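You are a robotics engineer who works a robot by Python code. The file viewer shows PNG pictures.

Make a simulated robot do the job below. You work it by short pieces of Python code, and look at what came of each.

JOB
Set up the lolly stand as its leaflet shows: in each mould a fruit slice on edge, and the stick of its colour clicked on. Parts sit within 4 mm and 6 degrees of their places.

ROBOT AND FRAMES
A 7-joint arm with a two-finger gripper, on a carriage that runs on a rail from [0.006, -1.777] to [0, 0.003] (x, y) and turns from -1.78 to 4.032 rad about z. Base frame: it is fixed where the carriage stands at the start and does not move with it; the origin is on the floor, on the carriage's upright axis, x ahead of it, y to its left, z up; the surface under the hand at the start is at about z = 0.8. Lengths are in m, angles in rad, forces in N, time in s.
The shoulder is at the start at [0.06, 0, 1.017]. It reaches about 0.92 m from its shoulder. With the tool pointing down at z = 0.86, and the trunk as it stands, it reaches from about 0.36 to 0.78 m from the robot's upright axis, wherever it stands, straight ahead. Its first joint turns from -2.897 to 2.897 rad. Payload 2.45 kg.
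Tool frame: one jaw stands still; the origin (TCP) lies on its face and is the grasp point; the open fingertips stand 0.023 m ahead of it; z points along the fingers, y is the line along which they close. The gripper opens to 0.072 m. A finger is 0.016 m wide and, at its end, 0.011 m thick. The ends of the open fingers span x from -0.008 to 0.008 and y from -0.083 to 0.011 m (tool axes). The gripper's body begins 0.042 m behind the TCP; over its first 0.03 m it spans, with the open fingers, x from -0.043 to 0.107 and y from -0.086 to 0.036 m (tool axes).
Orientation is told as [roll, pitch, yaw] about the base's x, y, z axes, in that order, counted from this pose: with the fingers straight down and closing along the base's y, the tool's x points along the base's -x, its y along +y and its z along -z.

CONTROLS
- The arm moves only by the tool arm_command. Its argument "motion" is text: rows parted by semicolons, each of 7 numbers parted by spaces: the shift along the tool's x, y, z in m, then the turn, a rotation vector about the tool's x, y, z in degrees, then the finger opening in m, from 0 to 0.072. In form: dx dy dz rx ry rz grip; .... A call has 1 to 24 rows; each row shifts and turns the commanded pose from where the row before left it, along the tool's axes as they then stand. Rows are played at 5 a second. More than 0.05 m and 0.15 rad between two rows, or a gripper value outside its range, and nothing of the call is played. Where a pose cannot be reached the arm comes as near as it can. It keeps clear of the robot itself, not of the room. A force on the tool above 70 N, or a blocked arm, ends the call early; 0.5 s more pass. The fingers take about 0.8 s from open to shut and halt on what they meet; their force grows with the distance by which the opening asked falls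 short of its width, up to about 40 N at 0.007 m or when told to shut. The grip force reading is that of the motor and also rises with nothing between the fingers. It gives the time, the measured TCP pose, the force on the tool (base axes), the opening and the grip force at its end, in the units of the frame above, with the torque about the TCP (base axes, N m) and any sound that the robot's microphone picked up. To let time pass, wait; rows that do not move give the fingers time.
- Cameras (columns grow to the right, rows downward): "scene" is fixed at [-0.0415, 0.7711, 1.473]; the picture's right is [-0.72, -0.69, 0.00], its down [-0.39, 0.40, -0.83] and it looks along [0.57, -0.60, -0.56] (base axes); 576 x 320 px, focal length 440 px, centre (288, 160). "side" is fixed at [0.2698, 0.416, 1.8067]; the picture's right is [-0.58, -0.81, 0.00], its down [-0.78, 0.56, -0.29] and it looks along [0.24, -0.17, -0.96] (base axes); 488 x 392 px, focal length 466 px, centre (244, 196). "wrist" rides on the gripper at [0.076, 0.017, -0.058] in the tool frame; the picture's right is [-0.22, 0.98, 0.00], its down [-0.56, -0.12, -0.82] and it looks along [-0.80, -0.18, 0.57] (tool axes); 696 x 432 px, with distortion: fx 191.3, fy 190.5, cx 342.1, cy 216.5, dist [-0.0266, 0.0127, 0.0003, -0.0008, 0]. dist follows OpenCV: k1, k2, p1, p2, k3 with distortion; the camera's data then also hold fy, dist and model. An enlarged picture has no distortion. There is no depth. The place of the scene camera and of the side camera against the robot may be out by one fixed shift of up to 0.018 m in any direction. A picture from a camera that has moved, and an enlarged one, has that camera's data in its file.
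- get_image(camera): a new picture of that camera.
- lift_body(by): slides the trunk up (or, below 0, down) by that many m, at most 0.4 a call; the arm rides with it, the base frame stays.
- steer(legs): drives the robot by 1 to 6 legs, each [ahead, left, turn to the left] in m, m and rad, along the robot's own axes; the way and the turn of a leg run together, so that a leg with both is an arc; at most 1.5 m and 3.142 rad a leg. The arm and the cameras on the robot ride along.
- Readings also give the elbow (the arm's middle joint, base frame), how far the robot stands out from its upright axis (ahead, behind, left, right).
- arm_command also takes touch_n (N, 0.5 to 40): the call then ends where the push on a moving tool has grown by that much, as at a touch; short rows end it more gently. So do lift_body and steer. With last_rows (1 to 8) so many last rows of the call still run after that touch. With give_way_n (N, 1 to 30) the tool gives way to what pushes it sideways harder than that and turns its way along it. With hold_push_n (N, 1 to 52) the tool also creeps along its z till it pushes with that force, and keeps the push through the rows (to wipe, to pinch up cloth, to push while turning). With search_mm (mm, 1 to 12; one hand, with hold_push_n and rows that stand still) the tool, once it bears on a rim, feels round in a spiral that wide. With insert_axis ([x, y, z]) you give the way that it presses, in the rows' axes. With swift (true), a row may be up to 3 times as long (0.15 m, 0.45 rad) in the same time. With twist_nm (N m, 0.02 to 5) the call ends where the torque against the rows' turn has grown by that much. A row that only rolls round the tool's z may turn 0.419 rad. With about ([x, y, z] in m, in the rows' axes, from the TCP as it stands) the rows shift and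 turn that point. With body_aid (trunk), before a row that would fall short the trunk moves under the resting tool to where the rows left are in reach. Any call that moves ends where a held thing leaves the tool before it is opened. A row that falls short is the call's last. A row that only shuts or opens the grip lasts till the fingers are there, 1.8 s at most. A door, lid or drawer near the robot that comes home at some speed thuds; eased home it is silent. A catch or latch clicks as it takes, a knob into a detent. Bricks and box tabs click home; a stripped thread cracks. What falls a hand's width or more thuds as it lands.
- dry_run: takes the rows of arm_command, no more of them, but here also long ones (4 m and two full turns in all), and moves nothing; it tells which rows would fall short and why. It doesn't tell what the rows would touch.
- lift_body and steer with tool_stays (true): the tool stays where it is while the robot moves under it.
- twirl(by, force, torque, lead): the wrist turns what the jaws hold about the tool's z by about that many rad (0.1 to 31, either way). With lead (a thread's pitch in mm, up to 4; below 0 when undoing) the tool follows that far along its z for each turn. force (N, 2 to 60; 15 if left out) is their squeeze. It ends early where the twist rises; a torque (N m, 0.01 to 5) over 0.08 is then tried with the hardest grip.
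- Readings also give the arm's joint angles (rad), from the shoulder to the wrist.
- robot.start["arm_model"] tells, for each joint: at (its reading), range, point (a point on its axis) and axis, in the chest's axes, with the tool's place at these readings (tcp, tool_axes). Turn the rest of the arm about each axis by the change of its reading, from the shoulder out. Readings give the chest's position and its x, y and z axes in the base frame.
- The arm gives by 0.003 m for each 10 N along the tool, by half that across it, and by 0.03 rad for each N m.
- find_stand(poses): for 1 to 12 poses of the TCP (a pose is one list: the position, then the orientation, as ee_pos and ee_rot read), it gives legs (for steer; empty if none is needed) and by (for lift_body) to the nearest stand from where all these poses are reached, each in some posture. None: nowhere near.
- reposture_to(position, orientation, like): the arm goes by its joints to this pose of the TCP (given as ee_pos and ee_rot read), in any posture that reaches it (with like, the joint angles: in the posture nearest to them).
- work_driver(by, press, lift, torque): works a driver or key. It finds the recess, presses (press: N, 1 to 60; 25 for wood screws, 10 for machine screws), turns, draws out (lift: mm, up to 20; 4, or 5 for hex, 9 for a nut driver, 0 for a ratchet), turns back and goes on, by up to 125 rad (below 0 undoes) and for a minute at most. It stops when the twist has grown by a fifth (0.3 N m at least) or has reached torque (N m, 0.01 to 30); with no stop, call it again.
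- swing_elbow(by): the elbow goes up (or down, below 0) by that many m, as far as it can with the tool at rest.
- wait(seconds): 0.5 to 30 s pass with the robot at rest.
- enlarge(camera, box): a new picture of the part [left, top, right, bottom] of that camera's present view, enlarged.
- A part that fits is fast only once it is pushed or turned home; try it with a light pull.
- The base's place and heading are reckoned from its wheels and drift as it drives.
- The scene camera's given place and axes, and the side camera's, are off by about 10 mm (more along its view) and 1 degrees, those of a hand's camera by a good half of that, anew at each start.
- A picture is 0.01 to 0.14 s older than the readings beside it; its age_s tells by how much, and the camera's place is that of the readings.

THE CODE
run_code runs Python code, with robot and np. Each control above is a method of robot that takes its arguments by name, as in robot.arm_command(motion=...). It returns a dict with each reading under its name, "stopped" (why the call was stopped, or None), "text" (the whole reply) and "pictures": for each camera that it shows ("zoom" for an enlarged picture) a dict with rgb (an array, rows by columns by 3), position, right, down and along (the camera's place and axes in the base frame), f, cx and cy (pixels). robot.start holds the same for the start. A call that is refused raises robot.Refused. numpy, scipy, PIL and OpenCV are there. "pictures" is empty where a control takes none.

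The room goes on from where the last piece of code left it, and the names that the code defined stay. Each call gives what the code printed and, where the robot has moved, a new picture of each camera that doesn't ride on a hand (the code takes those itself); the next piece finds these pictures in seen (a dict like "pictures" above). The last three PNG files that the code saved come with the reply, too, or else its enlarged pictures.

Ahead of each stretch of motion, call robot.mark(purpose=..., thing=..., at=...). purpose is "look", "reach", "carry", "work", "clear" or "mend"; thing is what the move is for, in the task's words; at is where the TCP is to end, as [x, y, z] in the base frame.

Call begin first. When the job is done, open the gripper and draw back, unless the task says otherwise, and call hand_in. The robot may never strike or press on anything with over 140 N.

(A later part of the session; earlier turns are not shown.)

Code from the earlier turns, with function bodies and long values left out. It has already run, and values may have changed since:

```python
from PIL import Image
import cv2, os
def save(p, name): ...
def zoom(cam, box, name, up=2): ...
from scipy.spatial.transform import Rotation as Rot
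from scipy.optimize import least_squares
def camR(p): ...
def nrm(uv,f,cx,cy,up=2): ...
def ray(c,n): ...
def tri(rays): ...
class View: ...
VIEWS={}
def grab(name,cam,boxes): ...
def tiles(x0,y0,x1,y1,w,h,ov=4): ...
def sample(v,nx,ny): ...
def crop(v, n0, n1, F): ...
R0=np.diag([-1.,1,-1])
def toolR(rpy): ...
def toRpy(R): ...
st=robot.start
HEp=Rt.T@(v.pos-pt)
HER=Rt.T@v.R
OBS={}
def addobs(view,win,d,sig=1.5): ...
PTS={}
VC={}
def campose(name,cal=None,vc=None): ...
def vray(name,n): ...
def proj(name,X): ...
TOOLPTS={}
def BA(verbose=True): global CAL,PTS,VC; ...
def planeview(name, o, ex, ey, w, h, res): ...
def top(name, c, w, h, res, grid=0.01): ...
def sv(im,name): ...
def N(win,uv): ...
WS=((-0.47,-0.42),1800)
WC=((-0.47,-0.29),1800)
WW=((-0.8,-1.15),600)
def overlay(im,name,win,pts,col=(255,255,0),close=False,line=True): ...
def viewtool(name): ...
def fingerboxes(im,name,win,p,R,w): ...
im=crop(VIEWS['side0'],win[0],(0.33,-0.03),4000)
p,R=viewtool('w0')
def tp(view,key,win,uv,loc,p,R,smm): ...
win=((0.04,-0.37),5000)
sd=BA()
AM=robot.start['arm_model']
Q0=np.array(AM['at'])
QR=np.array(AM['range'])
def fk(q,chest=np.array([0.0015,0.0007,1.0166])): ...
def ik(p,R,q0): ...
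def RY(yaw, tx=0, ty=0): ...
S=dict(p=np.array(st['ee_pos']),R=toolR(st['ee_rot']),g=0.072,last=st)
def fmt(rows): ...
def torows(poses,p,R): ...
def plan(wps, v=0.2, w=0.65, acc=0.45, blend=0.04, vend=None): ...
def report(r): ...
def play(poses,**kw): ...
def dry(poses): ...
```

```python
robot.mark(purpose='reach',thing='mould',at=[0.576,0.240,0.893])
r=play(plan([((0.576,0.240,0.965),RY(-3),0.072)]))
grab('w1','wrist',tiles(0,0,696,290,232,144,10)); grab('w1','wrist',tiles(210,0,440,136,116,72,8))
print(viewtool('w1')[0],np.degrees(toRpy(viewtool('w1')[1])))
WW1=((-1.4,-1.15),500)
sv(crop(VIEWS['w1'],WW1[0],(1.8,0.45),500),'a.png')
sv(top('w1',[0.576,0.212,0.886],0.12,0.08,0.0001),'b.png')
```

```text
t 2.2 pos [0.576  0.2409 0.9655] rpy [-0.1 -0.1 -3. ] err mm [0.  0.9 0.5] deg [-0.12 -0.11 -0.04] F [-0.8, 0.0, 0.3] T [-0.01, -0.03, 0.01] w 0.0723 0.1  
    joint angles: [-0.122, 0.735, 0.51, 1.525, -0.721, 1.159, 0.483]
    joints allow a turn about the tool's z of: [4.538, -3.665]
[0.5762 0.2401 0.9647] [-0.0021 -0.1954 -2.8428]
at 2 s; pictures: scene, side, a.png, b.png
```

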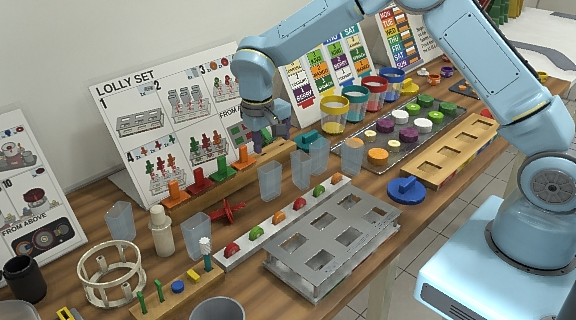

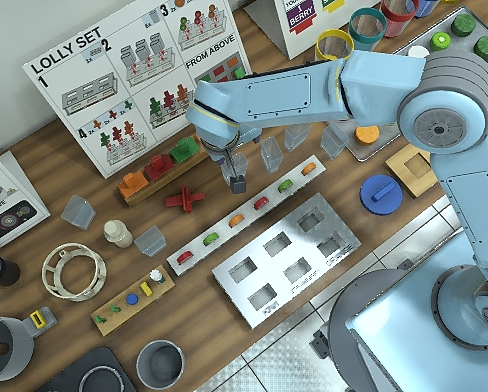

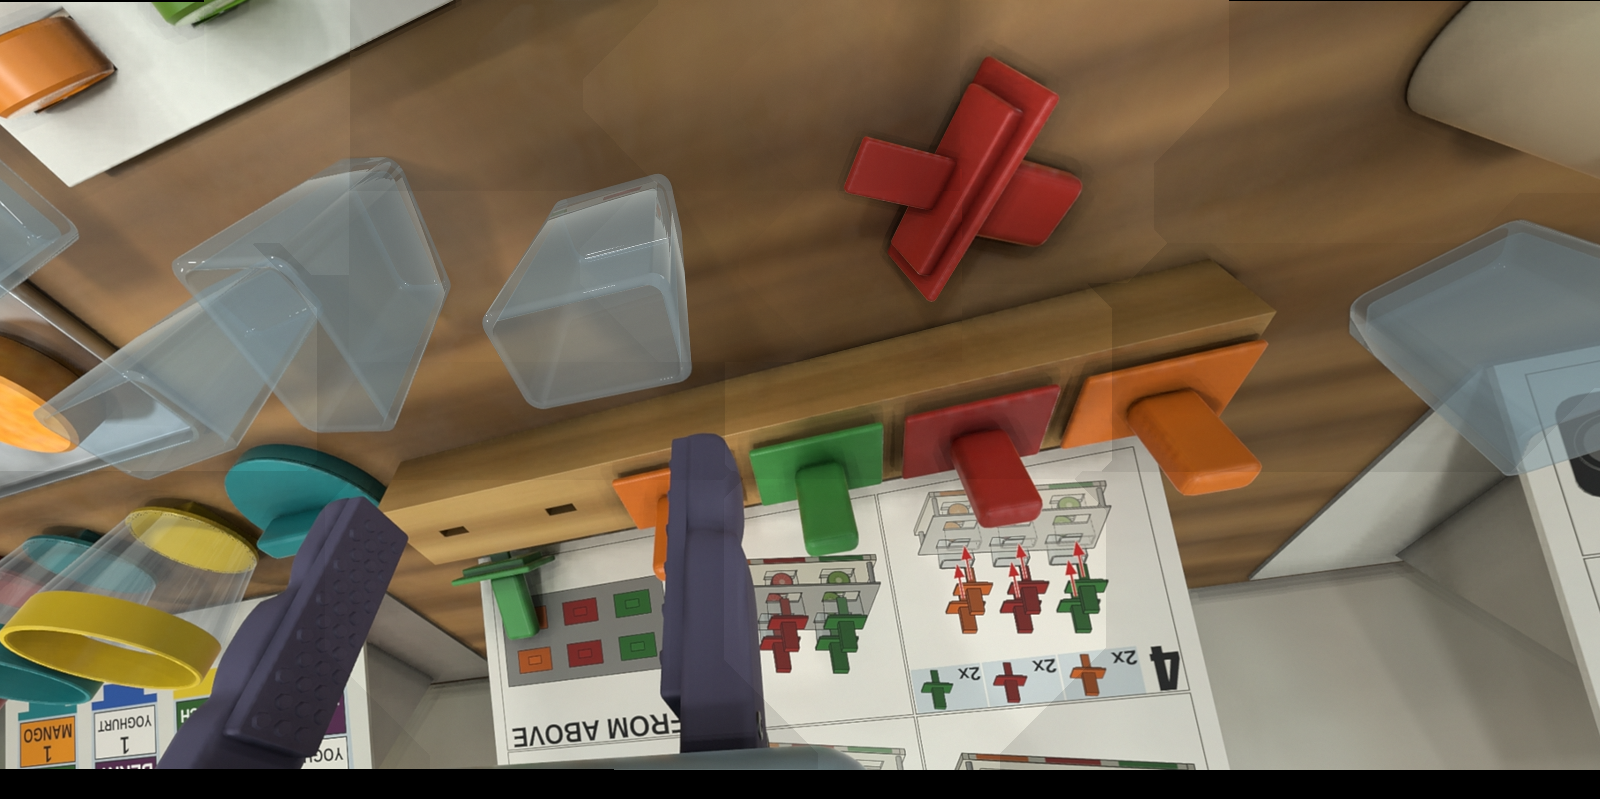

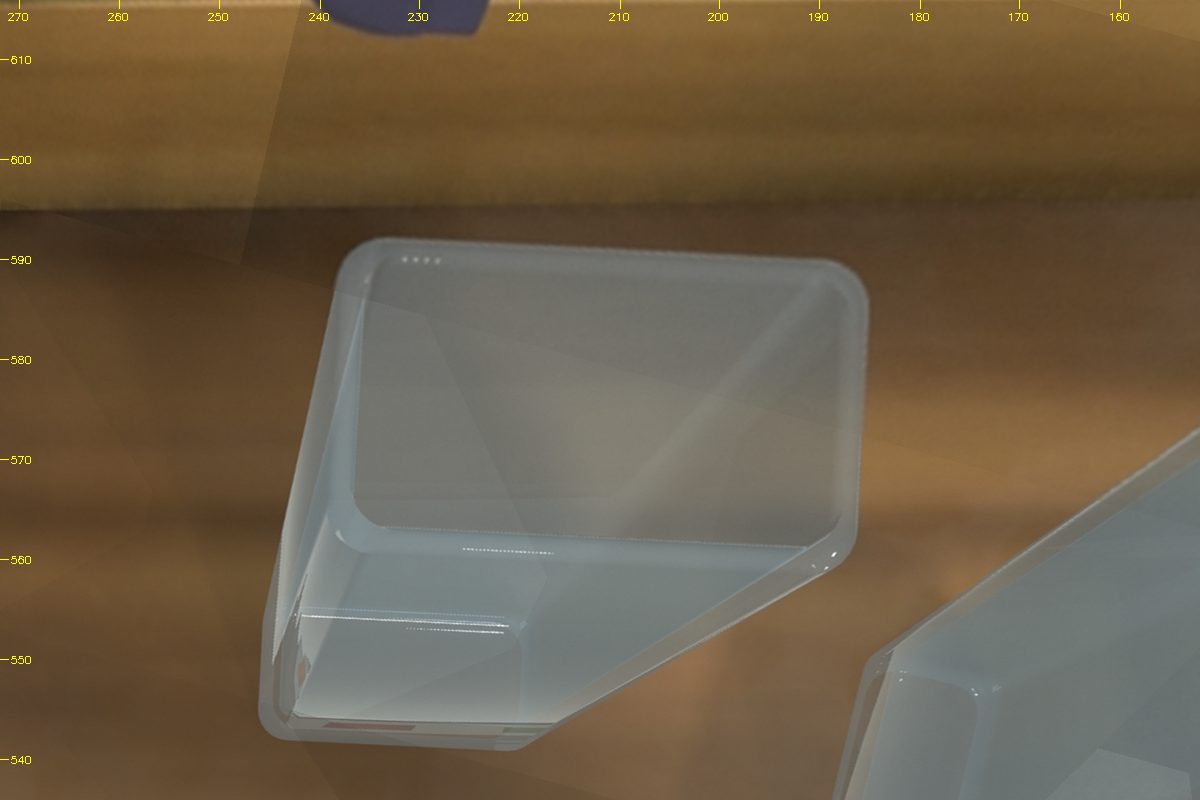

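```python
def fuse(name,r):
    # mean of the two noisy pose readings (camera's and tool's)
    v=VIEWS[name]
    if hasattr(v,'raw'): return
    v.raw=(v.pos.copy(),v.R.copy()); p1,R1=viewtool(name); p2=np.array(r['ee_pos']); R2=toolR(r['ee_rot'])
    Rm=R1@Rot.from_rotvec(0.5*Rot.from_matrix(R1.T@R2).as_rotvec()).as_matrix(); pm=(p1+p2)/2
    v.pos=pm+Rm@HEp; v.R=Rm@HER; v.cmd=(S['p'].copy(),S['R'].copy()); v.ee=(p2,R2); v.camtool=(p1,R1)
fuse('w1',S['last'])
addobs('w1',WW1,dict(tFR=(70,186),hNR=(385,512),hNL=(1276,312),s5=(561,510),s6=(454,531),lBL=(1150,433),lc1=(917,717),lLM=(1190,690),hFR=(436,565)))
del OBS[('w1','lBL')]
sd=BA()
LP=np.array([PTS[k] for k in ['lBL','lLM','lT1','lT2','lc1','lc2','lTLi','lTL']]); Lc=LP.mean(0); Ln=np.linalg.svd(LP-Lc)[2][2]; Ln*=-np.sign(Ln[0])
Lx=np.cross([0,0,1],Ln); Lx/=np.linalg.norm(Lx); Ly=np.cross(Lx,Ln)
print(Lc,Ln,Lx,Ly)
ims=[planeview(n,Lc+Lx*0.09+Ly*0.03,Lx,Ly,0.44,0.33,0.0006) for n in ['side0','scene0','w0','w1']]
sv(np.vstack([np.hstack(ims[:2]),np.hstack(ims[2:])]),'a.png')
```

```text
cal [[-0.0032  0.0075 -0.0099  0.002  -0.008   0.0152]
 [-0.001  -0.0059 -0.0129 -0.0073 -0.0117 -0.0074]
 [-0.0032  0.0031  0.0022 -0.0021 -0.0045 -0.0035]]
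sd [[0.0038 0.0042 0.0031 0.0024 0.0036 0.0044]
 [0.006  0.0039 0.004  0.0039 0.0062 0.0043]
 [0.001  0.0008 0.0011 0.0026 0.0034 0.004 ]]
side0 rms 0.56 [] 
scene0 rms 0.67 [] 
w0 rms 0.75 [] [ 0.0001  0.0001  0.     -0.0001 -0.      0.0002]
w1 rms 1.34 [('hNR', [-4.8, 1.1])] [-0.     -0.0001 -0.0001  0.0001 -0.     -0.0002]
[0.8397 0.3442 0.9679] [-0.8684 -0.0025  0.4959] [ 0.0029 -1.      0.    ] [-0.4959 -0.0014 -0.8684]
at 2 s; pictures: a.png
```

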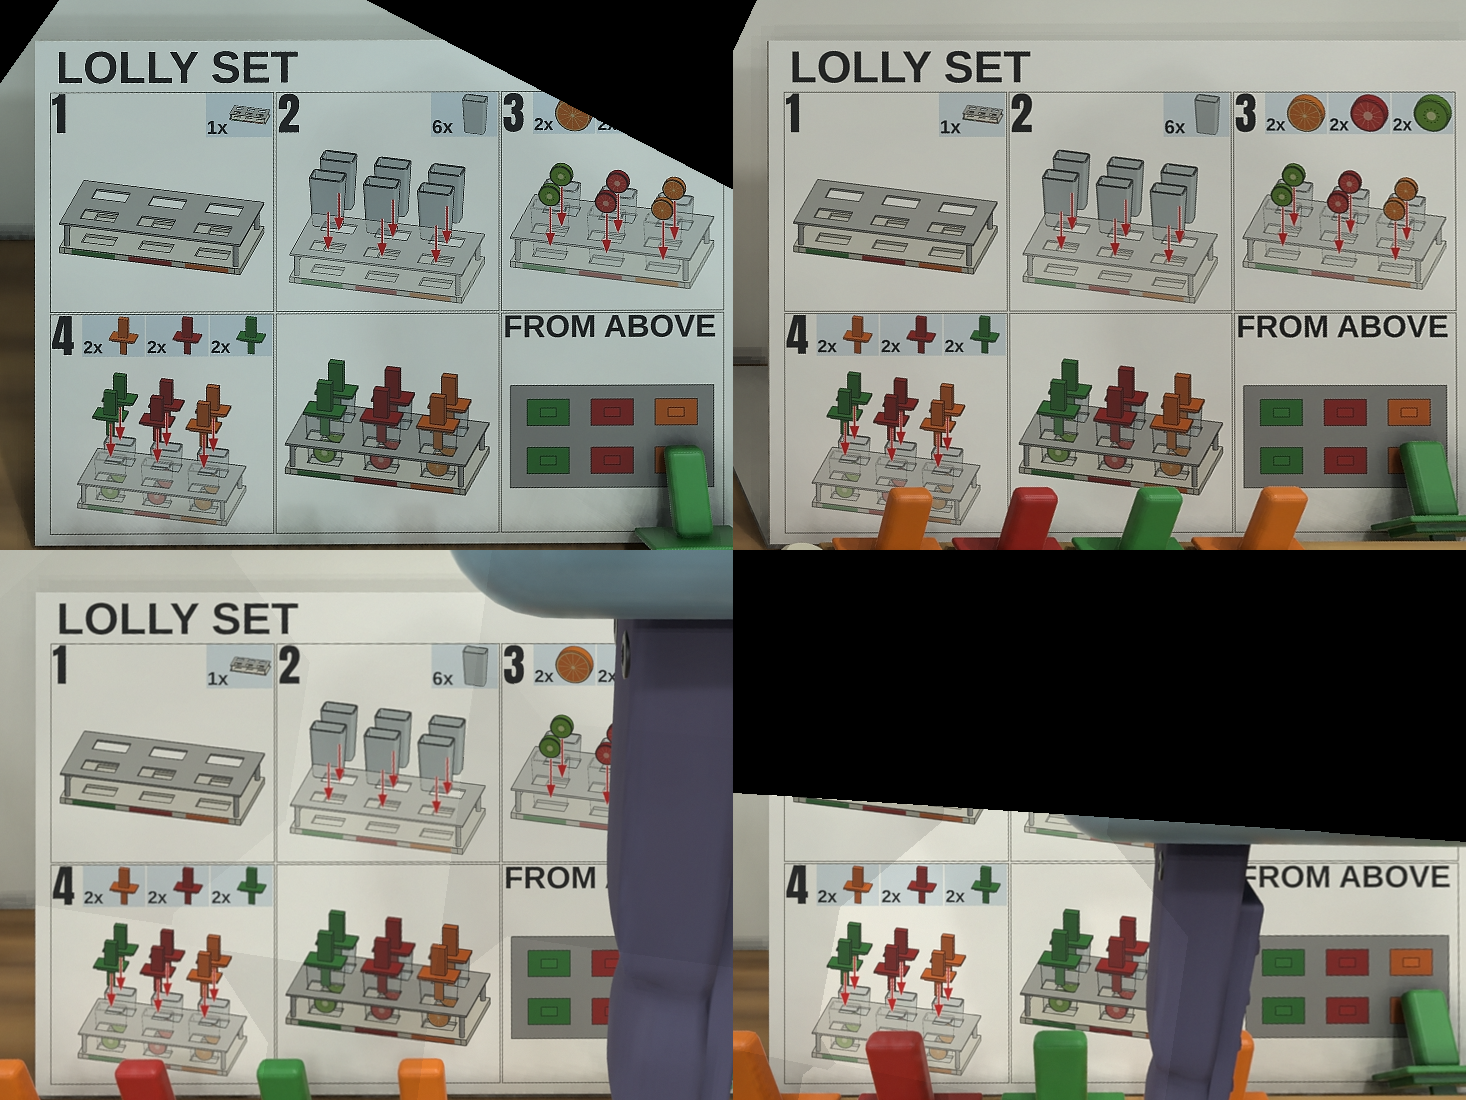

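```python
TEMPL={}
def gray(im,s=1.2):
    return cv2.GaussianBlur(cv2.cvtColor(im,cv2.COLOR_RGB2GRAY).astype(np.float32),(0,0),s)
def addtempl(key,ref,X,ex,ey,size=0.024,res=0.0003):
    TEMPL[key]=dict(im=gray(planeview(ref,X,ex,ey,size,size,res),1.6),ex=np.array(ex),ey=np.array(ey),size=size,res=res,X=np.array(X))
    o,R=campose(ref); d=((X-o)@R)[2]; OBS[(ref,key)]=(proj(ref,X),0.0003/d)
def match(view,keys=None,rad=0.006,thr=0.8):
    k=0
    for key,T in TEMPL.items():
        if (keys and key not in keys) or (view,key) in OBS: continue
        X=PTS.get(key,T['X']); o,R=campose(view); d=((X-o)@R)[2]
        if d<0.03: continue
        s=T['size']+2*rad; raw=planeview(view,X,T['ex'],T['ey'],s,s,T['res'])
        if (raw.sum(2)==0).mean()>0.01: continue
        c=cv2.matchTemplate(gray(raw,1.6),T['im'],cv2.TM_CCOEFF_NORMED); j,i=np.unravel_index(c.argmax(),c.shape)
        if c[j,i]<thr or min(i,j)<1 or i>c.shape[1]-2 or j>c.shape[0]-2: continue
        di=0.5*(c[j,i-1]-c[j,i+1])/(c[j,i-1]-2*c[j,i]+c[j,i+1]); dj=0.5*(c[j-1,i]-c[j+1,i])/(c[j-1,i]-2*c[j,i]+c[j+1,i])
        Y=X+T['ex']*(i+di-(c.shape[1]-1)/2)*T['res']+T['ey']*(j+dj-(c.shape[0]-1)/2)*T['res']
        sig=0.0003/d if VIEWS[view].cam!='wrist' else max(0.0002/d,0.0007)
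        OBS[(view,key)]=(proj(view,Y),sig); k+=1
    print(view,'matched',k)
O=Lc+Lx*0.09+Ly*0.03
for i,(u,w) in enumerate([(75,68),(280,68),(62,115),(245,115),(470,115),(90,205),(235,240),(340,185),(440,200),(560,187),(668,200),(65,335),(122,338),(250,338),(110,400),(210,405),(330,380),(445,400),(530,326),(690,326),(548,412),(675,412),(548,460),(612,460),(160,470),(400,465)]):
    addtempl('L%d'%i,'scene0',O+Lx*(u-366.5)*0.0006+Ly*(w-275)*0.0006,Lx,Ly)
for k in ['s5','s6']:
    X=PTS[k]
    for v in list(VIEWS): OBS.pop((v,k),None)
    addtempl(k,'side0',X,[0,-1,0],[-1,0,0],size=0.024)
for k in ['lc1','lc2','lLM','lT1','lT2','lTLi']:
    for v in list(VIEWS): OBS.pop((v,k),None)
OBS.pop(('w1','hNR'))
for v in ['side0','scene0','w0','w1']: match(v)
sd=BA()
for k in ['rFL','rFR','rNL','rNR','s5','lBL','tFR','oL']: print(k,PTS[k],sd[k])
def rrect(L,W,r,n=5):
    out=[]
    for (sx,sy),a0 in zip([(1,1),(-1,1),(-1,-1),(1,-1)],[0,90,180,270]):
        for a in np.radians(a0+np.linspace(0,90,n)): out.append((sx*(W/2-r)+r*np.cos(a),sy*(L/2-r)+r*np.sin(a),0))
    return np.array(out)
def Rz(a): return Rot.from_euler('z',a,degrees=True).as_matrix()
def topdraw(im,c,res,pts,col=(255,255,0),view=None,close=True):
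    pts=np.array(pts,float)
    if view:  # carry the points along their rays onto the plane of the picture
        o,_=campose(view); pts=o+(pts-o)*((c[2]-o[2])/(pts[:,2]-o[2]))[:,None]
    H,W=im.shape[:2]; uv=np.c_[W/2-(pts[:,1]-c[1])/res-.5,H/2-(pts[:,0]-c[0])/res-.5]
    cv2.polylines(im,[np.round(uv*16).astype(np.int32).reshape(-1,1,2)],close,col,1,cv2.LINE_AA,4)
c=[0.576,0.212,0.886]
sv(np.vstack([np.hstack([top(n,c,0.07,0.05,0.0001) for n in ns]) for ns in (['side0','scene0'],['w0','w1'])]),'a.png')
```

```text
side0 matched 26
scene0 matched 2
w0 matched 23
w1 matched 13
cal [[-0.0005  0.0069 -0.0133 -0.0005 -0.0086  0.0135]
 [ 0.0023 -0.0028 -0.0158 -0.0115 -0.0094 -0.0095]
 [-0.0026  0.0034  0.0017 -0.0012 -0.0055 -0.0035]]
sd [[0.0035 0.003  0.0025 0.0017 0.0031 0.0039]
 [0.0035 0.0023 0.0024 0.0021 0.0036 0.0039]
 [0.001  0.0008 0.001  0.0018 0.003  0.0037]]
side0 rms 0.39 [] 
scene0 rms 0.5 [('oL', [0.2, -2.1])] 
w0 rms 0.41 [] [ 0.0001  0.0001  0.     -0.0002 -0.0002  0.0002]
w1 rms 0.22 [] [-0.0001 -0.     -0.      0.0002  0.0001 -0.0002]
rFL [0.4252 0.3785 0.8517] [0.0015 0.0014 0.0013]
rFR [0.4276 0.0986 0.8517] [0.0011 0.0011 0.0013]
rNL [0.2861 0.3771 0.8518] [0.0015 0.0017 0.0013]
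rNR [0.288  0.0981 0.8517] [0.0013 0.0016 0.0013]
s5 [0.6783 0.1388 0.8403] [0.0013 0.0011 0.0014]
lBL [0.7434 0.45   0.8025] [0.002  0.0016 0.002 ]
tFR [0.5107 0.0384 0.8134] [0.0013 0.0013 0.0014]
oL [0.7419 0.5923 0.8015] [0.0023 0.0019 0.0024]
at 2 s; pictures: a.png
```

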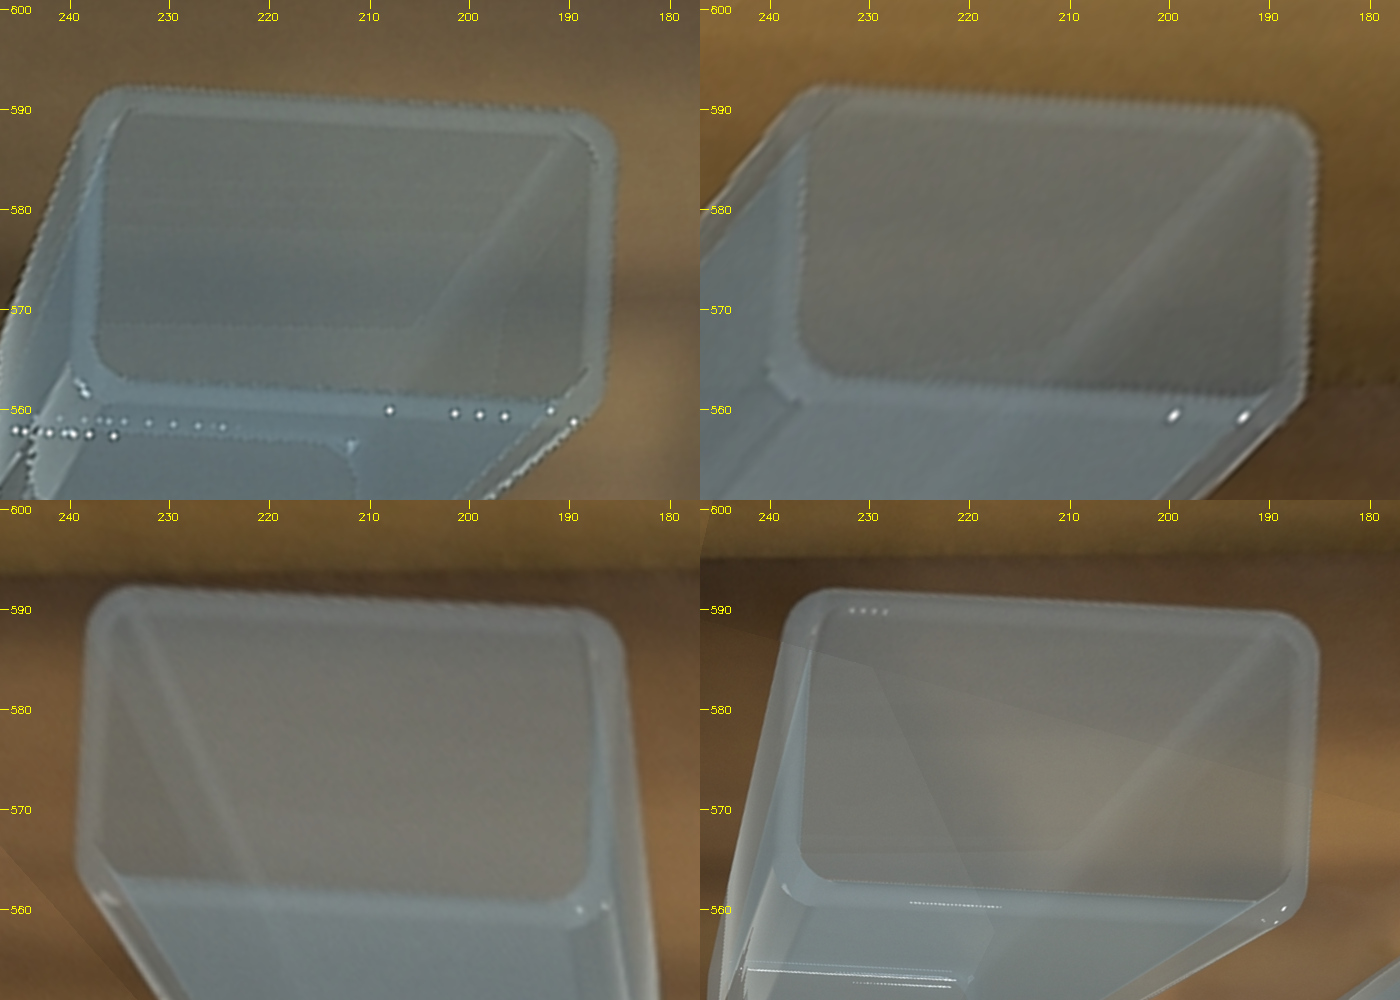

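```python
ML,MW,ZR=0.053,0.0315,0.886
M={1:(0.5753,0.2122,-2.8)}
def mould_lines(p,R):
    # rim centre p, axes R (x short, y long, z up)
    return rrect(ML,MW,0.005)@R.T+p, rrect(ML-.0048,MW-.0048,0.003)@R.T+p
def shot(name,boxes=None,extra=()):
    grab(name,'wrist',boxes or tiles(0,0,696,290,232,144,10)); 
    if extra: grab(name,'wrist',extra)
    fuse(name,S['last'])
def toolpose(name):
    p,R=viewtool(name); e=VC.get(name,np.zeros(6)); return p+e[:3],Rot.from_rotvec(e[3:]).as_matrix()@R
NEAR=tiles(215,70,440,260,116,72,8)
x,y,a=M[1]; R=RY(a); c=np.array([x,y,ZR+0.005])
r=play(plan([(c+R[:,1]*(ML/2+0.004)+[0,0,0.03],R,0.066),(c+R[:,1]*(ML/2+0.003),R,0.064)],v=0.12))
shot('w2',extra=NEAR); match('w2'); sd=BA()
print(toolpose('w2')[0],S['p'])
win=((-0.9,-0.95),800); im=crop(VIEWS['w2'],win[0],(0.6,0.35),800); fingerboxes(im,'w2',win,*toolpose('w2'),0.064)
for l in mould_lines(np.array([x,y,ZR]),Rz(a)): overlay(im,'w2',win,l,(255,0,0),True)
sv(im,'a.png')
```

```text
t 3.8 pos [0.5769 0.2418 0.8902] rpy [-0.1  0.  -2.9] err mm [ 0.2  0.1 -0.8] deg [-0.06  0.   -0.12] F [-0.5, 0.6, -0.3] T [0.01, -0.02, -0.01] w 0.0641 0.0  
    joint angles: [-0.136, 0.845, 0.487, 1.573, -0.75, 0.99, 0.599]
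    joints allow a turn about the tool's z of: [4.538, -3.84]
w2 matched 3
cal [[-0.0008  0.0074 -0.0135 -0.0007 -0.0091  0.0134]
 [ 0.002  -0.0025 -0.0157 -0.0117 -0.0098 -0.0097]
 [-0.0026  0.0035  0.0016 -0.001  -0.0058 -0.0034]]
sd [[0.0033 0.0029 0.0023 0.0016 0.0028 0.0039]
 [0.0034 0.0022 0.0022 0.002  0.0034 0.0038]
 [0.001  0.0008 0.001  0.0018 0.0027 0.0036]]
side0 rms 0.4 [] 
scene0 rms 0.51 [('oL', [0.2, -2.1])] 
w0 rms 0.41 [] [ 0.0001  0.      0.     -0.0002 -0.0002  0.0002]
w1 rms 0.26 [] [ 0.0001 -0.0001 -0.0001  0.0002  0.0001 -0.0003]
w2 rms 1.44 [('L22', [3.3, -0.2])] [-0.0001  0.      0.0001 -0.0001  0.0001  0.0001]
[0.5765 0.2421 0.8906] [0.5767 0.2417 0.891 ]
at 4 s; pictures: scene, side, a.png
```

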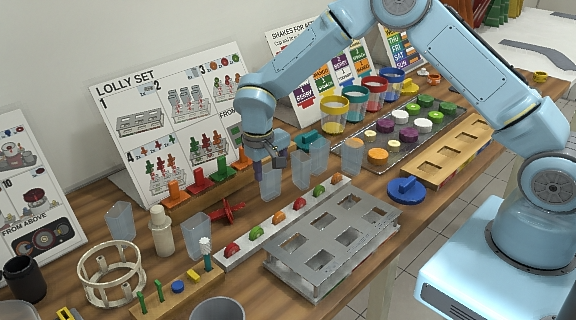

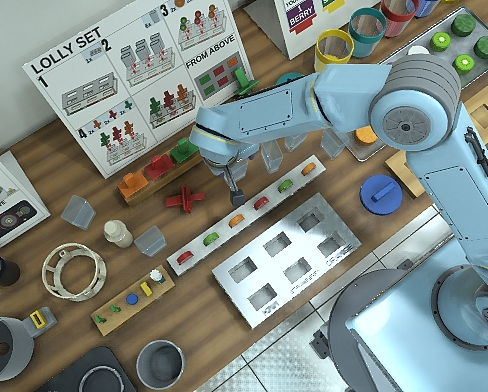

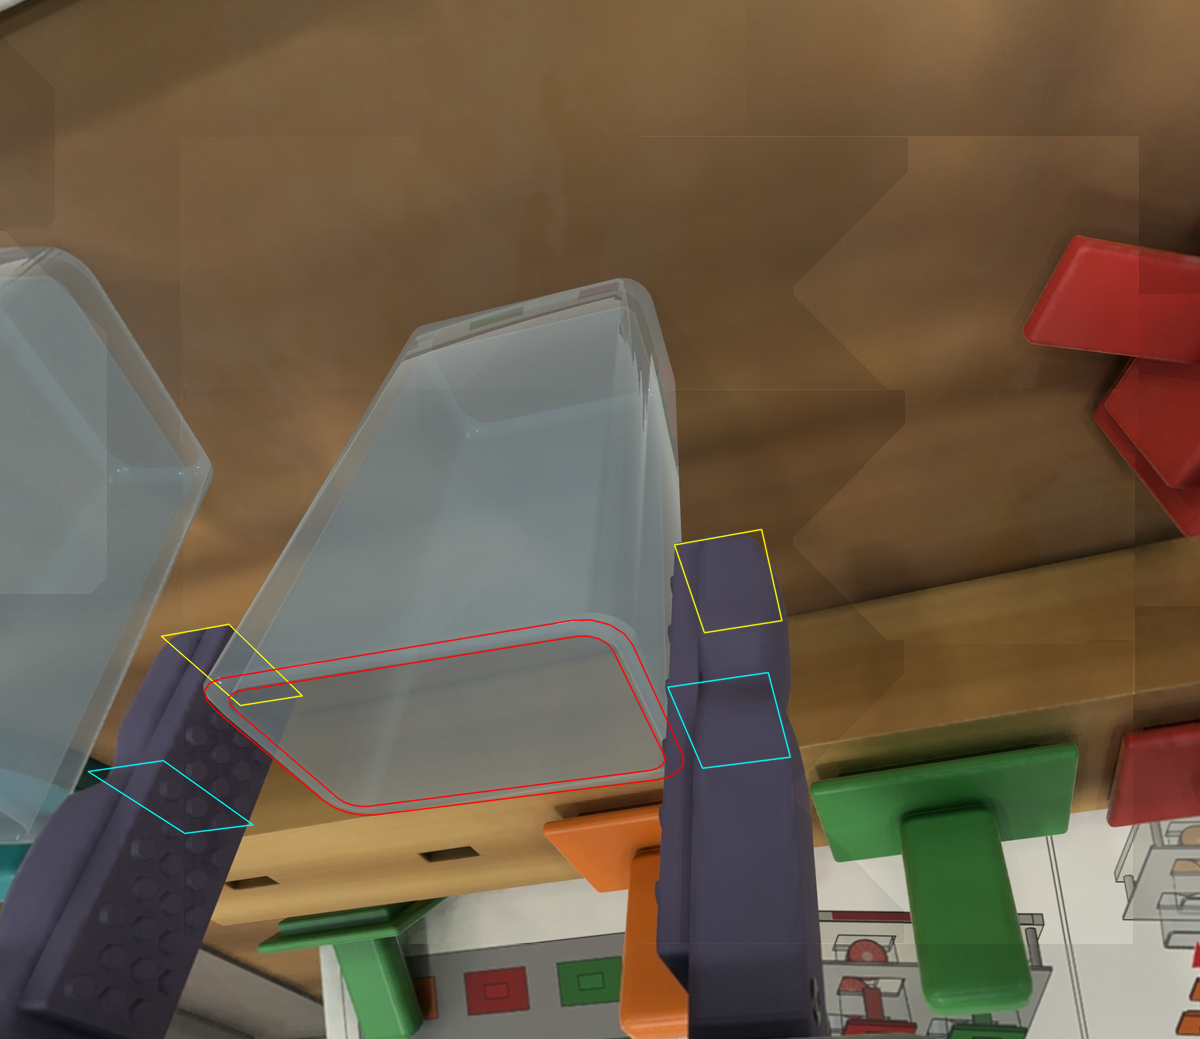

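```python
for k in ['Kf','Kn','Of']: print(k,np.mean([PTS[k+str(i)] for i in range(4)],0))
MW=0.032
def grip(shift,g,n=4):
    p0=S['p'].copy(); R=S['R']; g0=S['g']; d=R@np.array(shift,float)
    return play([(p0+d*0.6,R,g0+(g-g0)*0.45),(p0+d,R,g0+(g-g0)*0.8)]+[(p0+d,R,g)]*(n-2))
r=grip([0,-0.0028,0],0.049)
p=S['p'].copy()
if r['width']>0.0495:
    robot.mark(purpose='carry',thing='mould',at=[0.323,0.2645,0.895])
    r=play(plan([(p+[0,0,0.075],),((0.323,0.2645,0.972),RY(0.4)),((0.323,0.2645,0.960),)],blend=0.035))
    shot('w3',extra=tiles(210,0,440,204,116,72,8)); match('w3')
    WW3=((-1.6,-1.15),500); sv(crop(VIEWS['w3'],WW3[0],(1.6,0.45),500),'a.png')
    sv(top('w3',[0.357,0.238,0.8517],0.30,0.16,0.0002),'b.png')
```

```text
Kf [0.3893 0.3262 0.8515]
Kn [0.3235 0.3255 0.8515]
Of [0.3907 0.15   0.8515]
t 5.0 pos [0.5761 0.2382 0.8901] rpy [-0.1  0.  -2.9] err mm [-0.5 -0.7 -0.9] deg [-0.06  0.   -0.12] F [-0.3, 0.4, 1.1] T [0.01, 0.0, 0.03] w 0.0532 21.0  
    mean force: [0.31, -0.34, -0.61]
    joint angles: [-0.131, 0.841, 0.487, 1.578, -0.75, 0.986, 0.595]
    joints allow a turn about the tool's z of: [4.538, -3.84]
t 7.9 pos [0.3224 0.2643 0.9596] rpy [-0.3  0.2  0.3] err mm [-0.6 -0.2 -0.4] deg [-0.34  0.17 -0.11] F [-0.3, -0.1, -0.2] T [0.04, 0.01, 0.01] w 0.0532 20.8  
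    joint angles: [-0.253, 0.38, 0.651, 2.241, -0.583, 0.737, 0.995]
    joints allow a turn about the tool's z of: [4.887, -4.363]
w3 matched 5
at 8 s; pictures: scene, side, a.png, b.png
```

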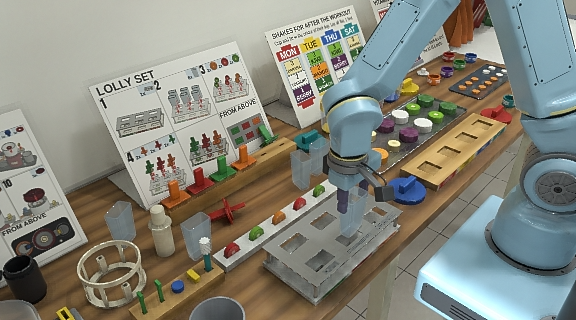

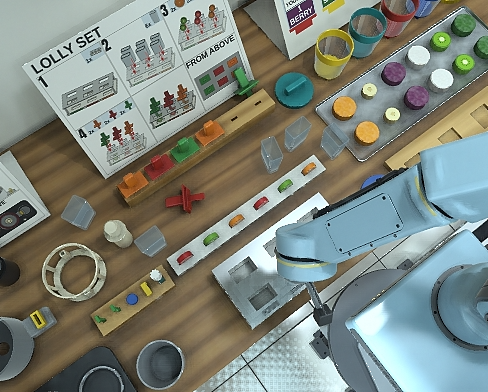

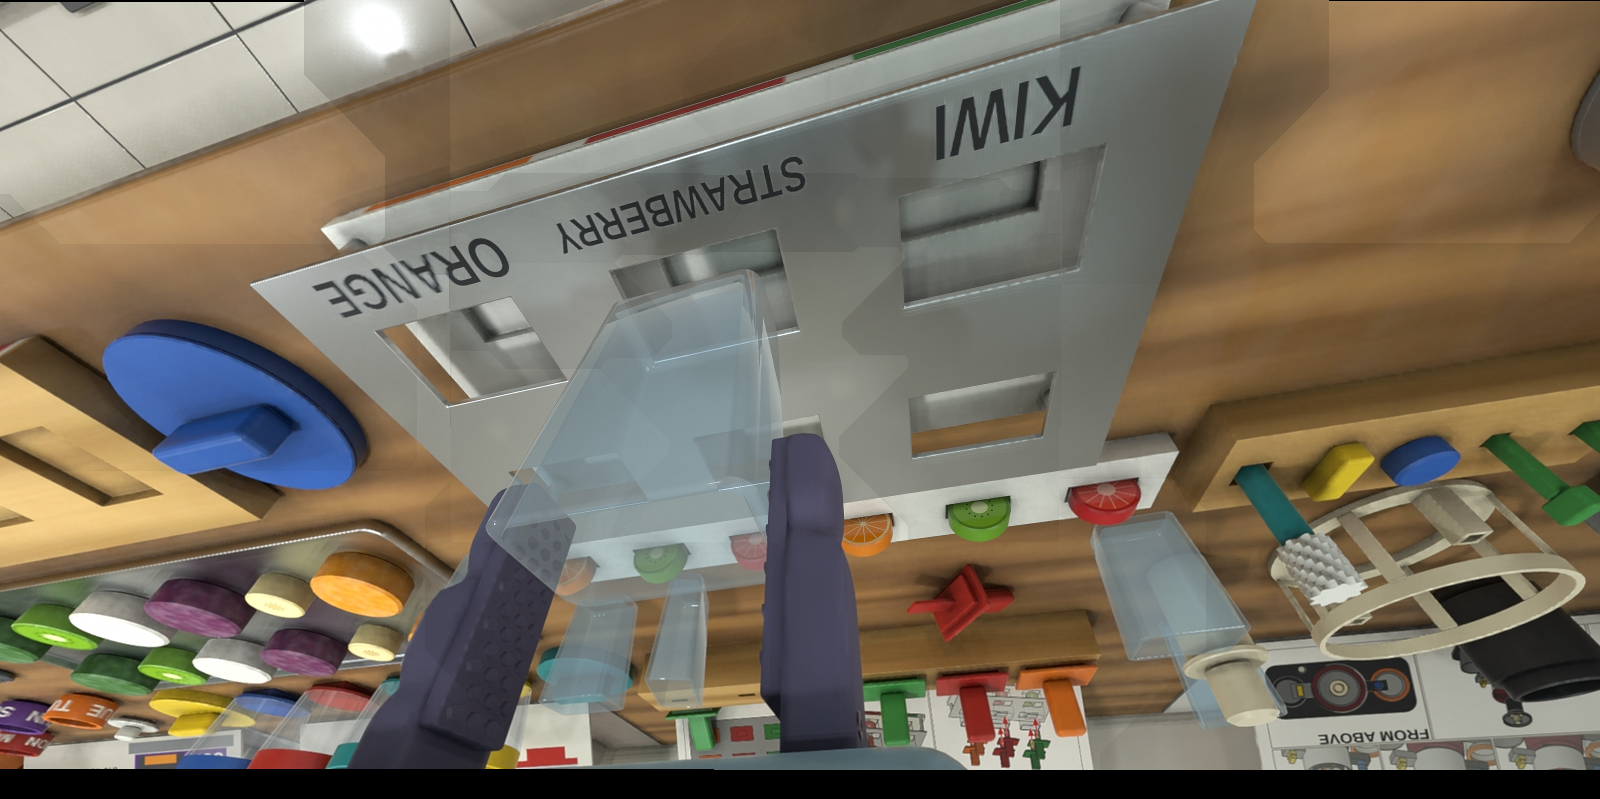

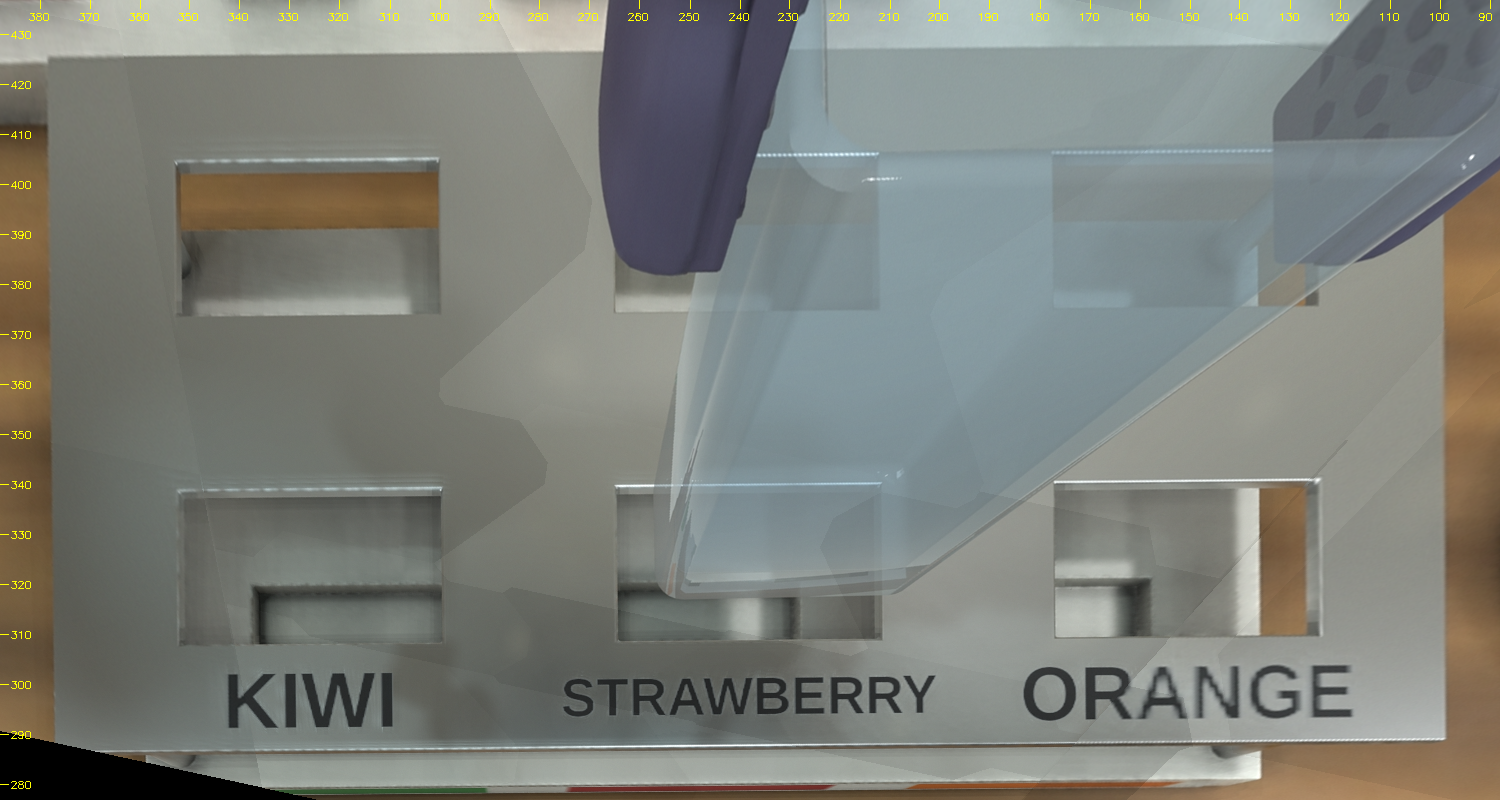

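```python
def addtop(view,c,w,h,res,d,smm=0.25):
    for k,(u,v_) in d.items():
        X=np.array([c[0]+h/2-v_*res,c[1]+w/2-u*res,c[2]]); o,R=campose(view); dd=((X-o)@R)[2]
        OBS[(view,k)]=(proj(view,X),max(smm/1000/dd,0.0008))
addtop('w3',[0.357,0.238,0.8517],0.30,0.16,0.0002,dict(rFL=(48,57),rNR=(1446,740),Kf0=(175,160),Kf1=(439,157),Kf2=(441,313),Kf3=(177,316),Kn0=(177,488),Kn1=(442,487),Kn2=(443,641),Kn3=(179,645),Of0=(1052,150),Of3=(1053,307),Of2=(1319,305)))
addobs('w3',WW3,dict(tFL=(1178,452),tNL=(1171,433)))
OBS.pop(('w3','tFL')); OBS.pop(('w3','tNL'))
OBS.pop(('w2','L22'))
sd=BA()
for k in ['Kf','Kn','Of']: print(k,np.mean([PTS[k+str(i)] for i in range(4)],0))
for k in ['rFL','rFR','rNL','rNR','s5','lBL','tFR','oL']: print(k,PTS[k],sd[k])
for n in ['w1','w2','w3']: print(n,toolpose(n)[0]-VIEWS[n].cmd[0],np.degrees(Rot.from_matrix(toolpose(n)[1]@VIEWS[n].cmd[1].T).as_rotvec()))
c=[0.576,0.212,0.801]
sv(np.vstack([np.hstack([top(n,c,0.07,0.05,0.0001) for n in ns]) for ns in (['side0','scene0'],['w2','w1'])]),'a.png')
```

```text
cal [[ 0.0015  0.0075 -0.0129  0.0005 -0.0085  0.0108]
 [ 0.0039 -0.0038 -0.0156 -0.01   -0.0085 -0.012 ]
 [-0.0029  0.0035  0.0013 -0.0019 -0.0043  0.0002]]
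sd [[0.002  0.002  0.0018 0.0015 0.0018 0.0022]
 [0.0028 0.0019 0.0019 0.0019 0.0028 0.0021]
 [0.0009 0.0008 0.0009 0.0015 0.0018 0.0023]]
side0 rms 0.44 [] 
scene0 rms 0.56 [('oL', [0.2, -2.1])] 
w0 rms 0.43 [('oL', [-1.3, -2.0])] [ 0.0001  0.0003 -0.     -0.     -0.0003  0.0008]
w1 rms 0.23 [] [ 0.0001  0.     -0.0001  0.0001  0.0001  0.    ]
w2 rms 0.12 [] [ 0.     -0.0001  0.0002 -0.0001 -0.0001 -0.    ]
w3 rms 0.26 [] [-0.0002 -0.0002 -0.0001 -0.      0.0002 -0.0008]
Kf [0.3899 0.326  0.8516]
Kn [0.3241 0.3257 0.8516]
Of [0.3907 0.1503 0.8516]
rFL [0.4261 0.3779 0.8515] [0.0012 0.001  0.0011]
rFR [0.4274 0.0989 0.8516] [0.001  0.001  0.0011]
rNL [0.2869 0.3774 0.8516] [0.0012 0.0013 0.0011]
rNR [0.2881 0.0984 0.8515] [0.0009 0.0011 0.0011]
s5 [0.678  0.1384 0.8404] [0.0011 0.001  0.0011]
lBL [0.7439 0.4493 0.8029] [0.0017 0.0013 0.0017]
tFR [0.5101 0.0387 0.8138] [0.001  0.0012 0.0012]
oL [0.7428 0.5915 0.802 ] [0.0019 0.0015 0.0021]
w1 [0.0002 0.0005 0.    ] [-0.0594 -0.1469  0.0615]
w2 [-0.0001  0.0003 -0.0003] [ 0.0011 -0.0422 -0.0647]
w3 [-0.001   0.0006 -0.0002] [-0.2613  0.1324 -0.0911]
at 8 s; pictures: a.png
```

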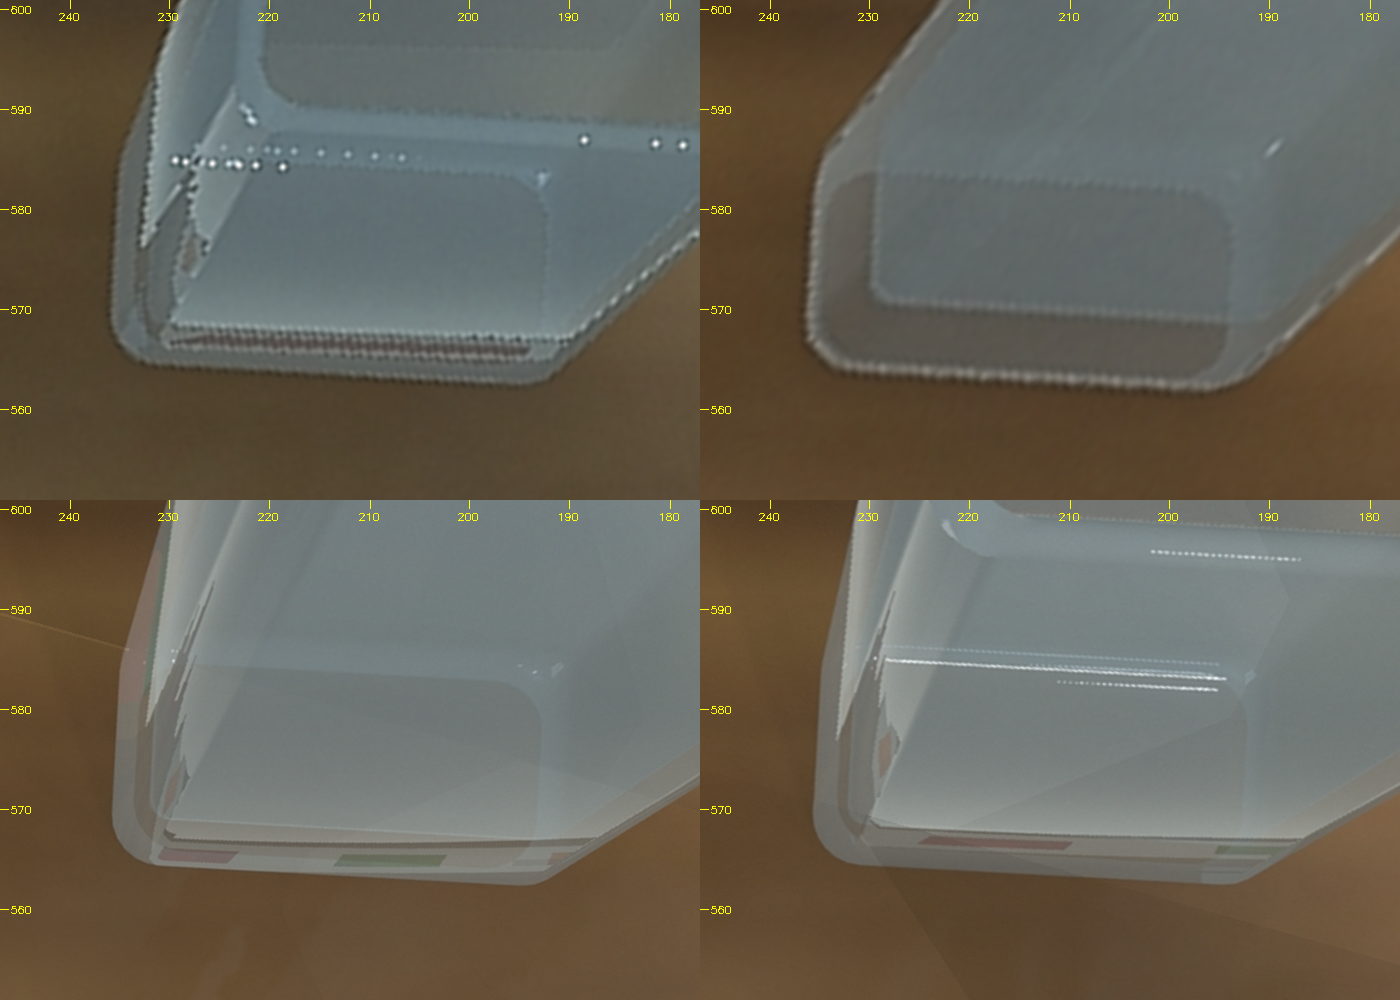

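```python
ZT=0.8012; MH=0.085
def mould_model(p,R):
    a,b=mould_lines(p,R); return a,b,(rrect(0.046,0.0236,0.005)+[0,0,-MH])@R.T+p
RC=np.array([0.3574,0.2381]); RYAW=0.25
def hole(k):
    d=Rz(RYAW)[:2,:2]@np.array([0.033 if k[1]=='f' else -0.033,{'K':0.0878,'S':0,'O':-0.0878}[k[0]]]); return RC+d
for k in ['Kf','Kn','Of','Sn']: print(k,hole(k))
def heldcheck(name,loc,Rl,fn='a.png'):
    p,R=toolpose(name); pm=p+R@np.array(loc); Rm=R@Rl
    a,b,f=mould_model(pm,Rm); ims=[]
    for lines,c in (((a,b),pm),((f,),pm-Rm[:,2]*MH)):
        im=top(name,c,0.075,0.075,0.0001)
        for l in lines: topdraw(im,c,0.0001,l,(255,0,0),name)
        ims.append(im)
    sv(np.hstack(ims),fn); print('rim',pm,'foot',pm-Rm[:,2]*MH)
heldcheck('w3',(0,-0.0266,0.0046),R0)
```

```text
Kf [0.39  0.326]
Kn [0.324  0.3258]
Of [0.3908 0.1504]
Sn [0.3244 0.238 ]
rim [0.3222 0.2385 0.9553] foot [0.322  0.2381 0.8703]
at 8 s; pictures: a.png
```

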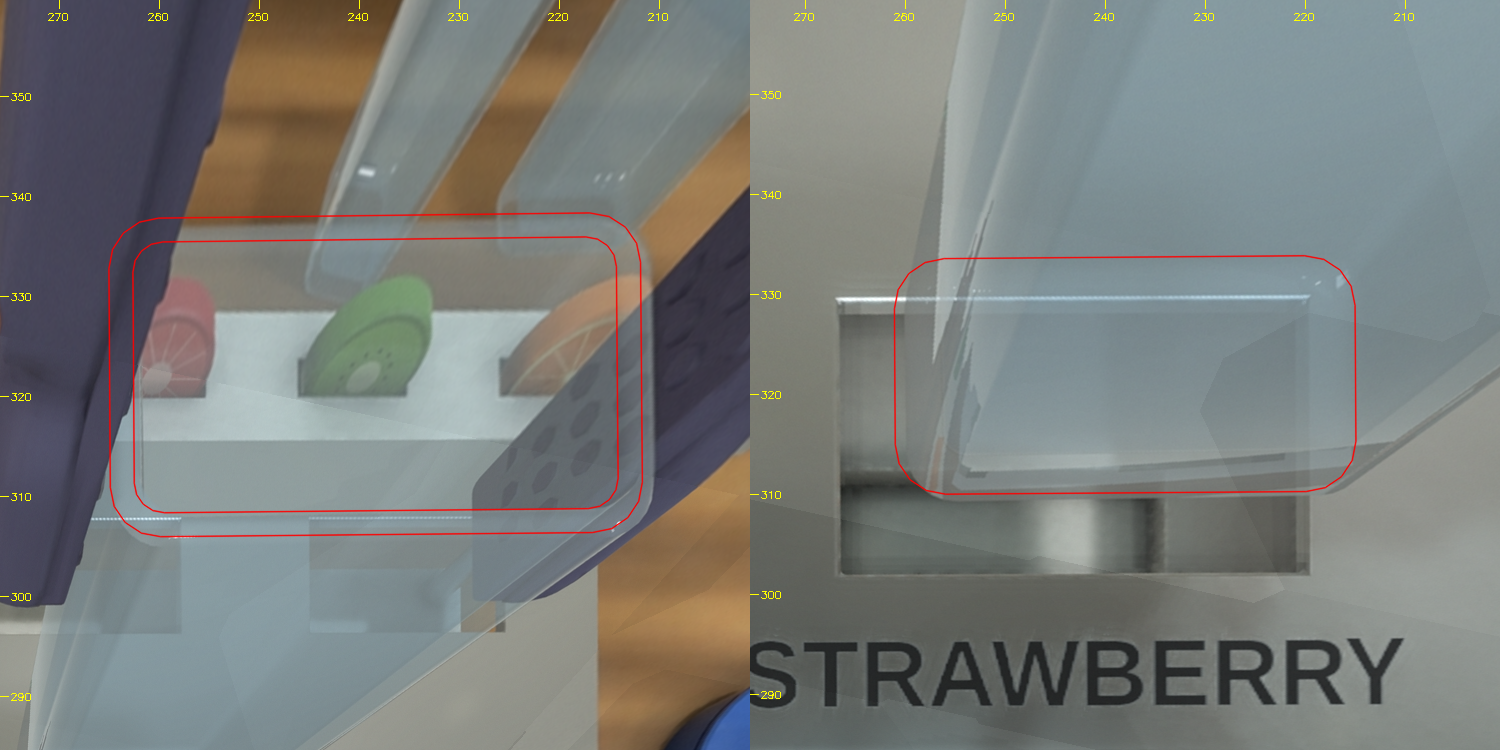

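```python
def down_touch(dz,n=3.0,step=0.003,**kw):
    p0=S['p'].copy(); k=int(np.ceil(abs(dz)/step))
    return play([(p0+[0,0,-dz*(i+1)/k],S['R'],S['g']) for i in range(k)],touch_n=n,**kw)
t=np.array([0.3256,0.2655,0.904])
r=play(plan([((t[0],t[1],0.948),RY(0.3)),(t,)],v=0.1,blend=0.01))
if abs(r['contact_force'][2])<2.5: r=down_touch(0.016,2.5,0.002)
shot('w4',tiles(116,0,580,290,232,144,10),extra=NEAR)
sv(crop(VIEWS['w4'],(-1.2,-1.1),(1.0,0.3),650),'b.png')
heldcheck('w4',(0.0006,-0.0277,0.0046),R0)
```

```text
t 9.2 pos [0.3246 0.2669 0.9034] rpy [-0.2  0.2  0.3] err mm [-1.   1.4 -0.6] deg [-0.23  0.17 -0.01] F [0.6, 0.0, -1.4] T [-0.01, -0.01, 0.0] w 0.0532 21.6  
    joint angles: [-0.368, 0.499, 0.518, 2.279, -0.681, 0.56, 1.171]
    joints allow a turn about the tool's z of: [4.887, -4.538]
t 10.8 pos [0.3244 0.2649 0.8974] rpy [-0.2  0.2  0.3] err mm [-1.2 -0.6  9.4] deg [-0.23  0.17 -0.01] F [0.9, 0.4, 0.2] T [0.02, 0.01, 0.02] w 0.0532 21.1 STOP stopped in row 5: the force on the tool changed by as much as was asked; the commanded pose now lies on the row's line, as far along as the tool got
    joint angles: [-0.384, 0.511, 0.501, 2.283, -0.689, 0.541, 1.19]
    joints allow a turn about the tool's z of: [4.887, -4.538]
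    stopped in row 5: the force on the tool changed by as much as was asked; the commanded pose now lies on the row's line, as far along as the tool got
rim [0.3237 0.2379 0.8933] foot [0.3236 0.2376 0.8083]
at 11 s; pictures: scene, side, b.png, a.png
```

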